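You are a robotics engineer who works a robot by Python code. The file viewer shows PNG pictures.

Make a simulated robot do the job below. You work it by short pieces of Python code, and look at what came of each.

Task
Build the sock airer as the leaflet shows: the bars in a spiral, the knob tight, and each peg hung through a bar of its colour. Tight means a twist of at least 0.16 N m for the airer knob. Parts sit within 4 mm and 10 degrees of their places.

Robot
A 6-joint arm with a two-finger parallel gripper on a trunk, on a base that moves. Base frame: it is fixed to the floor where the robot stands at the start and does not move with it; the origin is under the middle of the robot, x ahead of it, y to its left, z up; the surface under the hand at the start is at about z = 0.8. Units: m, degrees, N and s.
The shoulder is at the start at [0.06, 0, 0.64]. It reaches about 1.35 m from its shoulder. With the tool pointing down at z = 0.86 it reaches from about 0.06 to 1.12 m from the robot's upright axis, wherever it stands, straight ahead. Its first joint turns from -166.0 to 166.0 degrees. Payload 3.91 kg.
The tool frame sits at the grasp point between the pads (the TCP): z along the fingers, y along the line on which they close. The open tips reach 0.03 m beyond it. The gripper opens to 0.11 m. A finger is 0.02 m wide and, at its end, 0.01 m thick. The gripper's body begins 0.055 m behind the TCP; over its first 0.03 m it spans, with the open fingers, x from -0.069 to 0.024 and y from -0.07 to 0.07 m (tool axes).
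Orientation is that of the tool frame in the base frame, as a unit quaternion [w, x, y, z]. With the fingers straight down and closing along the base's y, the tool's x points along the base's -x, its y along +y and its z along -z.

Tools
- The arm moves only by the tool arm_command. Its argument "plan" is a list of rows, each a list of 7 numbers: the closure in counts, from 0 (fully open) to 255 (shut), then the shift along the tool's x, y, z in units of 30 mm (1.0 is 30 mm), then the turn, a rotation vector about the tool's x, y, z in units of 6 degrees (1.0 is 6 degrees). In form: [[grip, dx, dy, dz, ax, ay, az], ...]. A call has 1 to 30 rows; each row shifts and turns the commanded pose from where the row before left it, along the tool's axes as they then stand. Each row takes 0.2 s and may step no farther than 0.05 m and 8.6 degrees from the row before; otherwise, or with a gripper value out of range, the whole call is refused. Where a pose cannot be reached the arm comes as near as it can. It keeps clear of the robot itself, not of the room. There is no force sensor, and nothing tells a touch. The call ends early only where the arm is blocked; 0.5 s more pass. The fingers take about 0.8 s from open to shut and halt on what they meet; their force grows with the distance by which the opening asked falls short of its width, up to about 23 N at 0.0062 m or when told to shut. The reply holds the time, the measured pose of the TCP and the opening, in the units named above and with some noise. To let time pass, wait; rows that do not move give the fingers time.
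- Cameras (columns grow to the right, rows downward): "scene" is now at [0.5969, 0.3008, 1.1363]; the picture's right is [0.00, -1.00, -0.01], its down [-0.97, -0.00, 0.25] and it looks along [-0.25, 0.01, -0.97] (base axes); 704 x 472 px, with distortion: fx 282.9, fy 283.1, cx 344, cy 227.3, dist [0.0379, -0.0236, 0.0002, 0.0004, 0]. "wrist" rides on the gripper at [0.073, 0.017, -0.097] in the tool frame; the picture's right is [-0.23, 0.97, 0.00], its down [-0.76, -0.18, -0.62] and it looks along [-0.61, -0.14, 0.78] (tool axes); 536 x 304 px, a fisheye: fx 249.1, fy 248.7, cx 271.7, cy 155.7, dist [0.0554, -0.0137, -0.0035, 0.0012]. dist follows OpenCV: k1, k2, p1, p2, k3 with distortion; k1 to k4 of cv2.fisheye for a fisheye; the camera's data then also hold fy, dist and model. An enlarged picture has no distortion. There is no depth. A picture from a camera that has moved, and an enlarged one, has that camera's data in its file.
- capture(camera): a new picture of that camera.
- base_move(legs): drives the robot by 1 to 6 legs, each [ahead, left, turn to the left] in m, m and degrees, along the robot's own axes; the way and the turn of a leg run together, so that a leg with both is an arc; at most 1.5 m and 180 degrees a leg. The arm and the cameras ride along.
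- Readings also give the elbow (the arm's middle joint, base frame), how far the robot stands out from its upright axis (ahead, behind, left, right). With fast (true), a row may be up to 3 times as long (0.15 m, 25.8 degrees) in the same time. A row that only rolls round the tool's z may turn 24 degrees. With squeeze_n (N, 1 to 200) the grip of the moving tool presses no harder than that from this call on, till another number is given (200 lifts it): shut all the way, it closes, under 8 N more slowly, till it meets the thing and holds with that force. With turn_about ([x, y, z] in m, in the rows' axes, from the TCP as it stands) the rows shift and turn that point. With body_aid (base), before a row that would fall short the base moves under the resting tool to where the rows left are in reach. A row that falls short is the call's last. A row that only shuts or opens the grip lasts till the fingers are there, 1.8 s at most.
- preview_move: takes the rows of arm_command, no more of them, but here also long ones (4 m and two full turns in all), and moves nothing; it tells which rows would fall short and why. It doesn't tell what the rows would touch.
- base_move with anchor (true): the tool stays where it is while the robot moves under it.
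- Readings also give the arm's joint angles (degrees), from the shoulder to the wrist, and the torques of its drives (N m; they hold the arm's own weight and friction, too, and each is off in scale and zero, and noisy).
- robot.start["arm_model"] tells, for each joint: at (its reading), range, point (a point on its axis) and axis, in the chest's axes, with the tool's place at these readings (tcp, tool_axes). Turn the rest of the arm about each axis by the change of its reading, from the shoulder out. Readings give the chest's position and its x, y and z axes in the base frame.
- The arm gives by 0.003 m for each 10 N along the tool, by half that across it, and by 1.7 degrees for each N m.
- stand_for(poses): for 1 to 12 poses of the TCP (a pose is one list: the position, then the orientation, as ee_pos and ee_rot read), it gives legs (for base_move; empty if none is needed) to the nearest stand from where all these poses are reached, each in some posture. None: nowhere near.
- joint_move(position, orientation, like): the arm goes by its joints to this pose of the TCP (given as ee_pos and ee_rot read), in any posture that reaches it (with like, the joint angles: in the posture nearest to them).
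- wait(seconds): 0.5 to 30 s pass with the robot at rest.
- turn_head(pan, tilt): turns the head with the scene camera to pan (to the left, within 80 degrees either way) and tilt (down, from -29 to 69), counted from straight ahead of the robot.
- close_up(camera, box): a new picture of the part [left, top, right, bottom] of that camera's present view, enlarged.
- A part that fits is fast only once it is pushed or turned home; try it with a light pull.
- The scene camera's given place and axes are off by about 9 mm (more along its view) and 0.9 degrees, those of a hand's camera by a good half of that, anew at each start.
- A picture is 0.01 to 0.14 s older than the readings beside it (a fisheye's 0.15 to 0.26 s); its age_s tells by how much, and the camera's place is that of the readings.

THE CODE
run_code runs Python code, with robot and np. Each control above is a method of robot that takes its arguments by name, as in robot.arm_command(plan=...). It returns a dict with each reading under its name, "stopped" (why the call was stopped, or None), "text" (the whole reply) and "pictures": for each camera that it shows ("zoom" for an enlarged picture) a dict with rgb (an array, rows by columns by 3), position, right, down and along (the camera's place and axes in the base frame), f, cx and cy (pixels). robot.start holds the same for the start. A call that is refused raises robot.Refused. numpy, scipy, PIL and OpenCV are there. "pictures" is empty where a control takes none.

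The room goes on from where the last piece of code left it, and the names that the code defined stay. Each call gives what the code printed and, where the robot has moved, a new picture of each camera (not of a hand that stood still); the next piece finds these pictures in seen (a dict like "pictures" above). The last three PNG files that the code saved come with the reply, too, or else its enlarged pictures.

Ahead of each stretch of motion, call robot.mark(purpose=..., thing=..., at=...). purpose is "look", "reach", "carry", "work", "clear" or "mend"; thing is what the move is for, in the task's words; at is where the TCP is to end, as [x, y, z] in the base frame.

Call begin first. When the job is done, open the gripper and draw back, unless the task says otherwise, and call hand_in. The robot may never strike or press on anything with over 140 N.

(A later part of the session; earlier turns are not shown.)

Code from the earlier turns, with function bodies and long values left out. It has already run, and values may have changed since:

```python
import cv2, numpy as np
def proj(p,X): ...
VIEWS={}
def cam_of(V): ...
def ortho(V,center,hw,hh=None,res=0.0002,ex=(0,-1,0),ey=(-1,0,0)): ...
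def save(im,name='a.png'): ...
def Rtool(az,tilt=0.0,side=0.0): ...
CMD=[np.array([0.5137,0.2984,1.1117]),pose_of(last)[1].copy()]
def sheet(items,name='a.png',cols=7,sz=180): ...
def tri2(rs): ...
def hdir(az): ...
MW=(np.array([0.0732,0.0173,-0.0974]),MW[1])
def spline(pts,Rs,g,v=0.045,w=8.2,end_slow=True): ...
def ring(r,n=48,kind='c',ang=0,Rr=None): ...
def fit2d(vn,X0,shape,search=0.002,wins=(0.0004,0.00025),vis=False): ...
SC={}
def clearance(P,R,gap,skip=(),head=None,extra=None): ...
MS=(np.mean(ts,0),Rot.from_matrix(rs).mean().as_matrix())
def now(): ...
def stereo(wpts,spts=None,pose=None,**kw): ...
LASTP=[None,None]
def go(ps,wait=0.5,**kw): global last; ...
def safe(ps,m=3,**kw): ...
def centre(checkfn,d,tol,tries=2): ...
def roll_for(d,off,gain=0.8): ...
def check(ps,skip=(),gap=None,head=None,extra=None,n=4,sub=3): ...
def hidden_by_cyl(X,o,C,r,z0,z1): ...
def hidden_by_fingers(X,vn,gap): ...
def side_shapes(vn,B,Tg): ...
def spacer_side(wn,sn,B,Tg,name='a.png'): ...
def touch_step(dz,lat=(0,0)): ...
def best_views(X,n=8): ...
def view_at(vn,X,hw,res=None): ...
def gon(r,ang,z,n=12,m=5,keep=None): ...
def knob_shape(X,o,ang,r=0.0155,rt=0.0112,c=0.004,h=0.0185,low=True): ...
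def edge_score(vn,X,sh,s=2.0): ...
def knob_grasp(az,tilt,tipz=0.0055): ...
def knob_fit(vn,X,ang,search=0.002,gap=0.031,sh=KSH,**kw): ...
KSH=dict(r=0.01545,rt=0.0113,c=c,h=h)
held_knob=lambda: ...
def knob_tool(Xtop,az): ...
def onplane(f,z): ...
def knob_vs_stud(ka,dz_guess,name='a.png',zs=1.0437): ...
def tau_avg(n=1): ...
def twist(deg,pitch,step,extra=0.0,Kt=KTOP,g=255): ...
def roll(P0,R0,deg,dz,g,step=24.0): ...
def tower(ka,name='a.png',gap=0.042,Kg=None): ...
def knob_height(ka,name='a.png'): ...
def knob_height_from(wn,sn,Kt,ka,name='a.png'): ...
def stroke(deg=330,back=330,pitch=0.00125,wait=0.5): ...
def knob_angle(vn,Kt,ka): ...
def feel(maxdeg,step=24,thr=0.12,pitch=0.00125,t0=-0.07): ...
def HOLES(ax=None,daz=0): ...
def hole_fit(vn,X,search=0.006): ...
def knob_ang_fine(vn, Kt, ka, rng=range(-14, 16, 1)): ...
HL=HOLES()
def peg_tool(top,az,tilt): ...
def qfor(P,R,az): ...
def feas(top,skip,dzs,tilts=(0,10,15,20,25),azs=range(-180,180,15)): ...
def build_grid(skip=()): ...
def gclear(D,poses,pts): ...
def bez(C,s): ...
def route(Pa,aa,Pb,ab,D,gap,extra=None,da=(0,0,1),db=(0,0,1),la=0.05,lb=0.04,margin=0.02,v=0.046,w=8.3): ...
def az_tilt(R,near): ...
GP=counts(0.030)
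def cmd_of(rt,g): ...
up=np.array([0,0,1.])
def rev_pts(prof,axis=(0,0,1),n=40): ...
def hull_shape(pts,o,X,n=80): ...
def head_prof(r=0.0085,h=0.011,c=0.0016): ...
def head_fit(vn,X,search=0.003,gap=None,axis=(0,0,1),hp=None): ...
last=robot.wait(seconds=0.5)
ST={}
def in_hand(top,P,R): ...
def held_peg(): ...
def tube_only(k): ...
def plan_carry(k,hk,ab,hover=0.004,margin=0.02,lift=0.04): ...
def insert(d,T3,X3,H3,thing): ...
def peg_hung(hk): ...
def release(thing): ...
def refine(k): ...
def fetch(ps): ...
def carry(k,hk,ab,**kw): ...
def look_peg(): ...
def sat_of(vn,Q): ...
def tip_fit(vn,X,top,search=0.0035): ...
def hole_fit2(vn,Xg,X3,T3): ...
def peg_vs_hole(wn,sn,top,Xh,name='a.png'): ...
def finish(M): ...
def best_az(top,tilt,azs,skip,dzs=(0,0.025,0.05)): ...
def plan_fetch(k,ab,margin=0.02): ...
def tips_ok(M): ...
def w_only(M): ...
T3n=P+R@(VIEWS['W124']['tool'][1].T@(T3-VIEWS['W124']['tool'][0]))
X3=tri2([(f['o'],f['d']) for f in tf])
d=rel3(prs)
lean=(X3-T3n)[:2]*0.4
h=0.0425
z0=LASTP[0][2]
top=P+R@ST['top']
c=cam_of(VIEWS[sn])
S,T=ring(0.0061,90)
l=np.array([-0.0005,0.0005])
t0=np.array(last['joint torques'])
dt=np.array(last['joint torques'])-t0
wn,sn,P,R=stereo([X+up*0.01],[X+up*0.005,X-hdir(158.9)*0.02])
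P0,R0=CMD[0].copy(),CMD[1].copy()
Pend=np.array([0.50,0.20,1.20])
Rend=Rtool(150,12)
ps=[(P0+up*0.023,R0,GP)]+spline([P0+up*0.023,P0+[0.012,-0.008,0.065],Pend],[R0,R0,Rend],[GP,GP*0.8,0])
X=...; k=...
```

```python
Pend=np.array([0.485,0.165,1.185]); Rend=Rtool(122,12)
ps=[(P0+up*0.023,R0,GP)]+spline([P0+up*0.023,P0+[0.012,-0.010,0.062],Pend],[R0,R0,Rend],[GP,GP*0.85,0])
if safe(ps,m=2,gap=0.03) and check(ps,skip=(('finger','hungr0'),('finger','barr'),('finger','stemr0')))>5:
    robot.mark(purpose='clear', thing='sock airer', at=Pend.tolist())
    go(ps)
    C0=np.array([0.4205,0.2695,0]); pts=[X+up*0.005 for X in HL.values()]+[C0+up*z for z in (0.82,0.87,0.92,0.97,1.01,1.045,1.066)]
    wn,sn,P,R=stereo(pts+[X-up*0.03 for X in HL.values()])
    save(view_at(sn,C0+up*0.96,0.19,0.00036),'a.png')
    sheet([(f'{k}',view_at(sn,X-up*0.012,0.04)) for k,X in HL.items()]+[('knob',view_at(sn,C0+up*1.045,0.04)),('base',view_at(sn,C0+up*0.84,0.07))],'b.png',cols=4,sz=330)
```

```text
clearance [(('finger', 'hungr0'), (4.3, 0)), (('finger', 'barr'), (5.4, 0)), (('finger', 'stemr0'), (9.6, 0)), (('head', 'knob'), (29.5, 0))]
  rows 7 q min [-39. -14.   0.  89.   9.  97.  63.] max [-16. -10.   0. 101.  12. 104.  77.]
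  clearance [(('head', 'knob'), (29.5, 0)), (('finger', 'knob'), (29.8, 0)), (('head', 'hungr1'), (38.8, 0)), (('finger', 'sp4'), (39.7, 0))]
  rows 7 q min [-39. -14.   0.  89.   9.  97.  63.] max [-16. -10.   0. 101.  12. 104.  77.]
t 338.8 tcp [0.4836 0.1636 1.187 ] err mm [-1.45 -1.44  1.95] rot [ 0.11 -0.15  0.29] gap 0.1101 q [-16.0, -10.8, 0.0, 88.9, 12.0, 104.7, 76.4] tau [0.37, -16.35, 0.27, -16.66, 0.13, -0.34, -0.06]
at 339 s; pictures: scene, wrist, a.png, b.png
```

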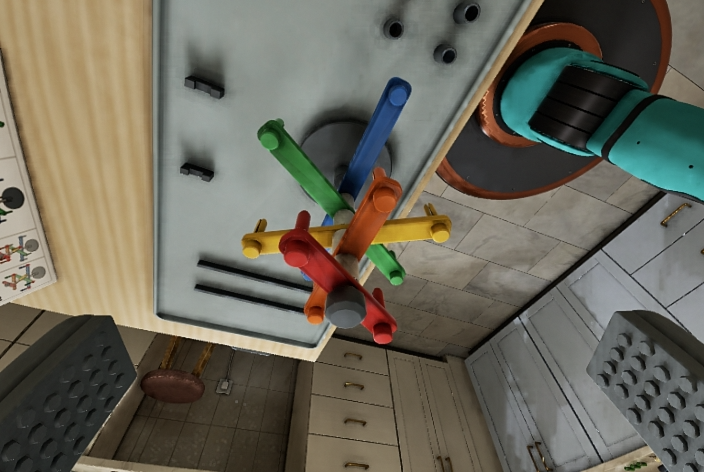

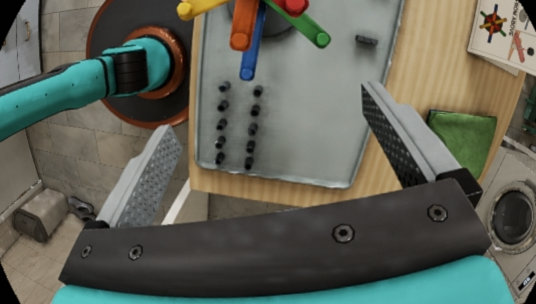

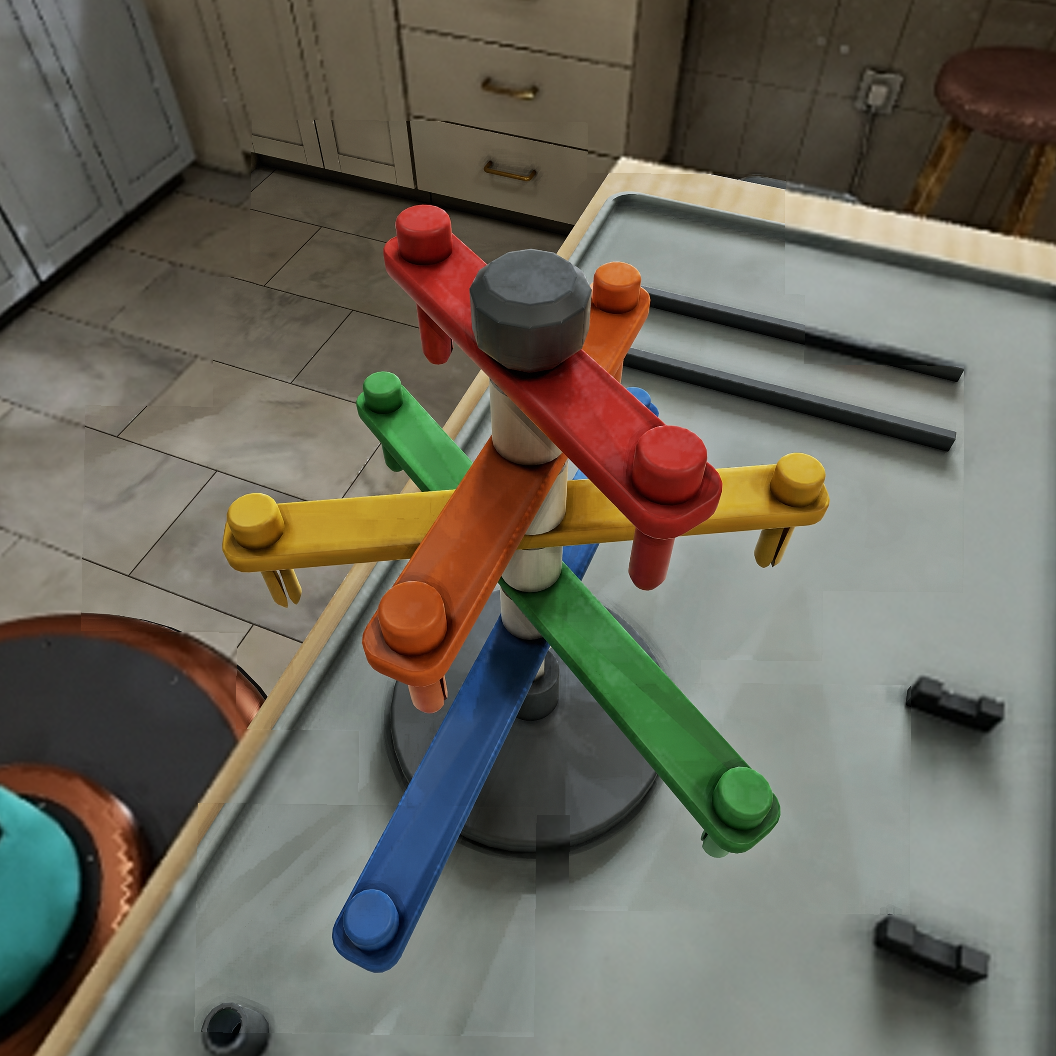

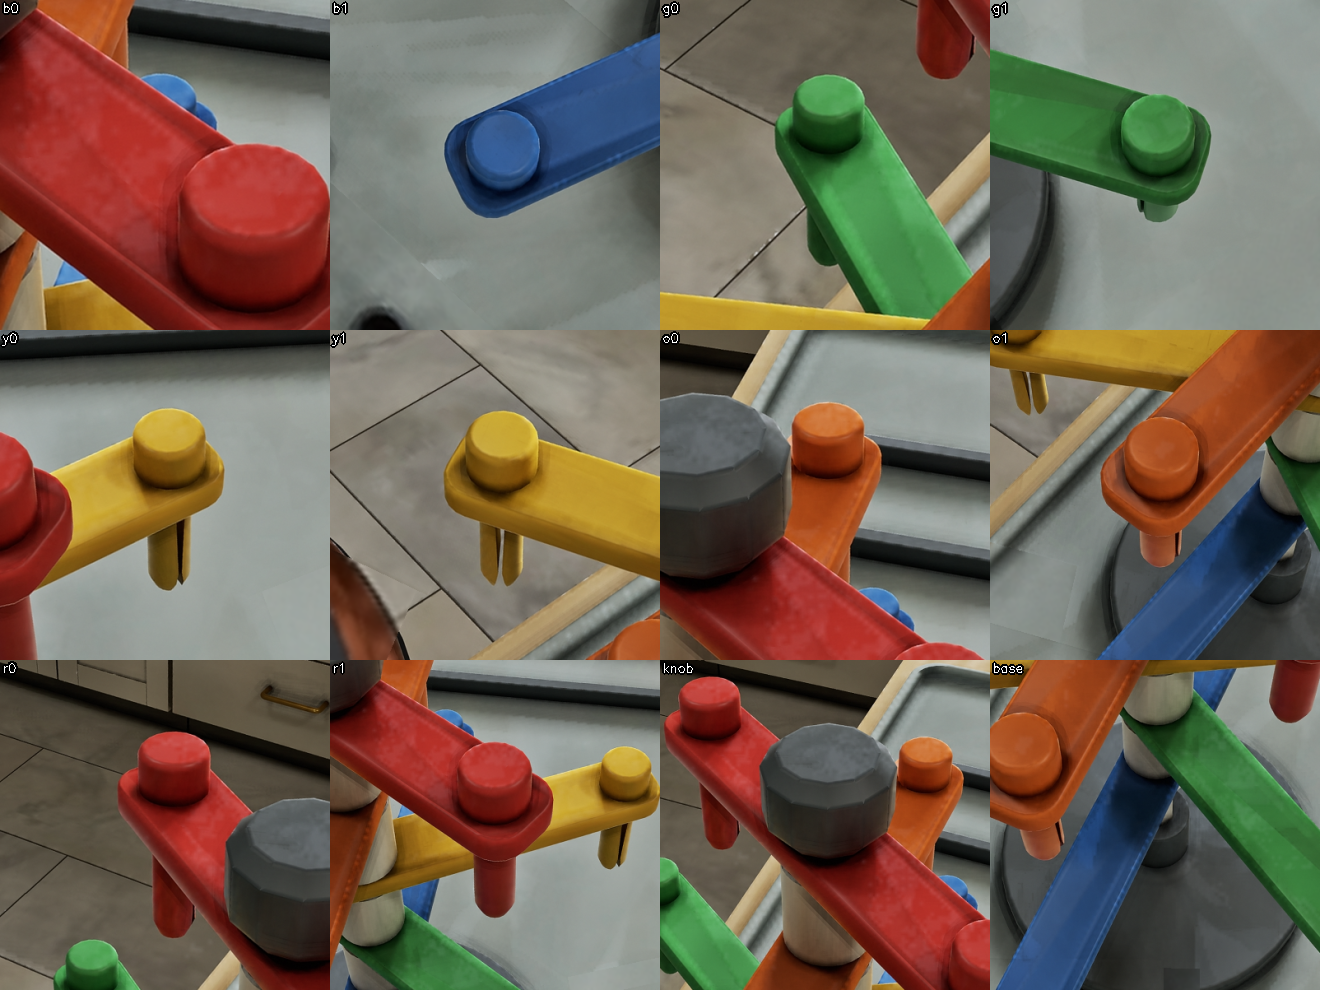

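```python
for k,X in HL.items():
    if k=='b0': continue
    T0=X+up*0.0105; f=head_fit(sn,T0,search=0.006); t=np.linalg.lstsq(np.c_[f['d'],-up],T0-f['o'],rcond=None)[0]
    print(k,'inl %.2f'%f['inl'],'off the nominal across the ray %.1f mm'%(np.linalg.norm(np.cross(T0-f['o'],f['d']))*1000),'as height %.1f mm'%(t[1]*1000),'el %.0f'%np.degrees(np.arcsin(-f['d'][2])))
f=knob_fit(sn,C0+up*1.067,15.3,sh=KSH,search=0.004,gap=0.11); print('knob',f['inl'],onplane(f,1.067))
sc=[(round(knob_fit(sn,f['X'],a,sh=KSH,search=0.001,gap=0.11)['inl'],2),a) for a in range(0,30,2)]; print(sorted(sc)[::-1][:3])
print(SC['leaflet'])
L=SC['leaflet'][1]; bv=best_views(np.array(L),6); print(bv)
vn=bv[0][1]; save(ortho(VIEWS[vn],np.r_[L[:2],0.803],0.17,0.15,0.00025),'a.png')
```

```text
b1 inl 0.56 off the nominal across the ray 2.1 mm as height -4.0 mm el 74
g0 inl 0.82 off the nominal across the ray 0.9 mm as height -0.2 mm el 42
g1 inl 0.53 off the nominal across the ray 0.7 mm as height 0.5 mm el 66
y0 inl 0.72 off the nominal across the ray 1.1 mm as height -0.7 mm el 45
y1 inl 0.70 off the nominal across the ray 1.7 mm as height -1.1 mm el 48
o0 inl 0.47 off the nominal across the ray 1.0 mm as height -0.8 mm el 35
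o1 inl 0.51 off the nominal across the ray 1.4 mm as height -0.6 mm el 57
r0 inl 0.70 off the nominal across the ray 2.3 mm as height -0.8 mm el 32
r1 inl 0.65 off the nominal across the ray 1.4 mm as height -2.0 mm el 46
knob 0.4625 [0.4212 0.2698 1.067 ]
[(0.51, 16), (0.47, 18), (0.45, 24)]
('b', array([0.87, 0.57, 0.95]), array([0.24 , 0.075, 0.15 ]), 100.8)
[(np.float64(4056.2095642049567), 'S1', np.float64(0.36871862173944336), np.float64(35.30493259087995))]
at 339 s; pictures: a.png
```

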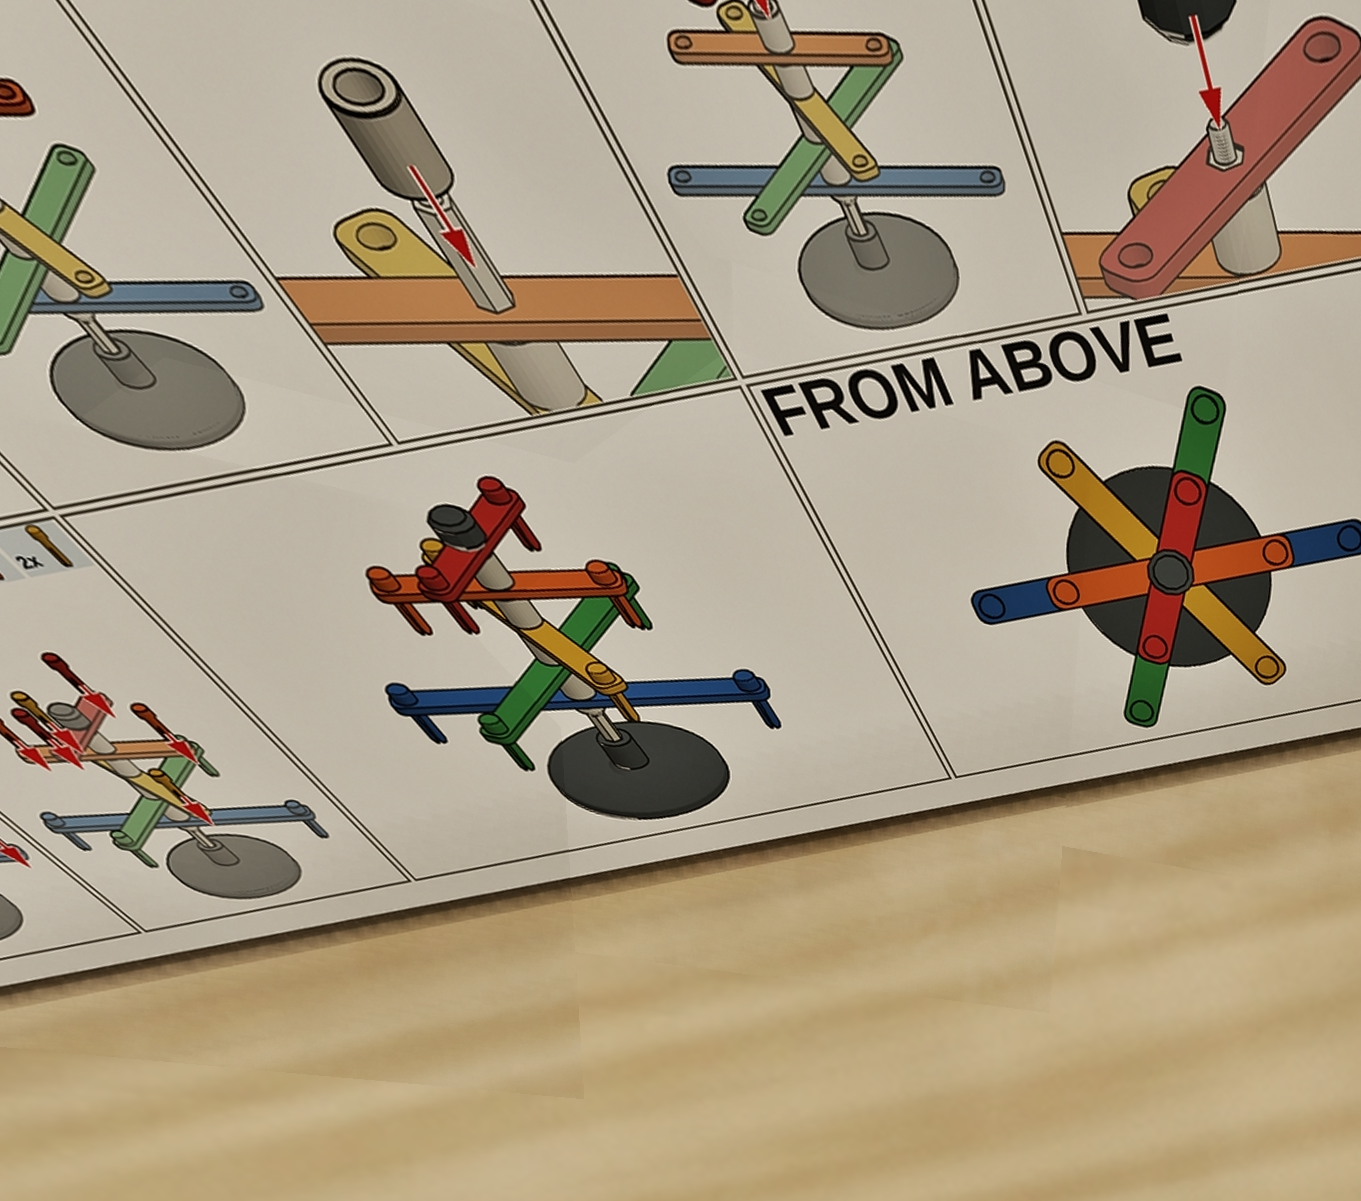

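```python
it=[]
for k in ('b1','g1','o1','y1'):
    T0=HL[k]+up*0.0105; fs=[head_fit(vn,T0,search=0.005) for vn in (wn,sn)]; X=tri2([(f['o'],f['d']) for f in fs]); it+=[(k,f['vis']) for f in fs]
    print(k,((X-T0)*1000).round(1),[round(f['inl'],2) for f in fs])
# the same peg from the earlier, nearer side views
for vn in ('S107','S115','S117','S122'):
    T0=HL['b1']+up*0.0105; f=head_fit(vn,T0,search=0.005); t=np.linalg.lstsq(np.c_[f['d'],-up],T0-f['o'],rcond=None)[0]; print(vn,round(f['inl'],2),'height %.1f'%(t[1]*1000),'el %.0f'%np.degrees(np.arcsin(-f['d'][2])))
sheet(it,cols=4,sz=260)
```

```text
b1 [1.8 0.9 2.4] [0.69, 0.55]
g1 [ 0.4 -0.5  1.4] [0.76, 0.53]
o1 [1.2 0.2 0.8] [0.62, 0.53]
y1 [1.  0.4 0.3] [0.46, 0.71]
S107 0.57 height -0.7 el 24
S115 0.41 height 0.9 el 49
S117 0.75 height 20.7 el 86
S122 0.49 height -4.1 el 55
at 339 s; pictures: a.png
```

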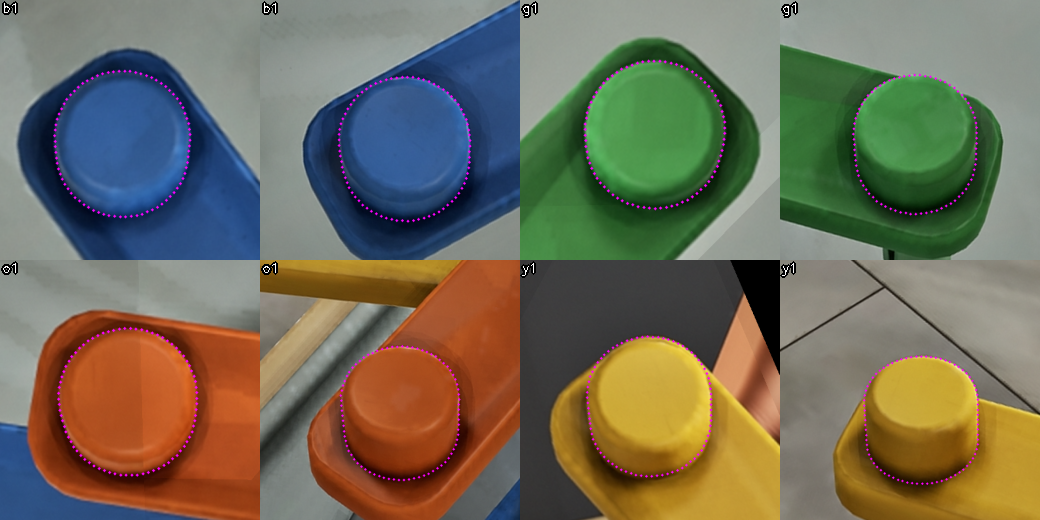

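Request:
hand_in()

```text
Handed in.
```

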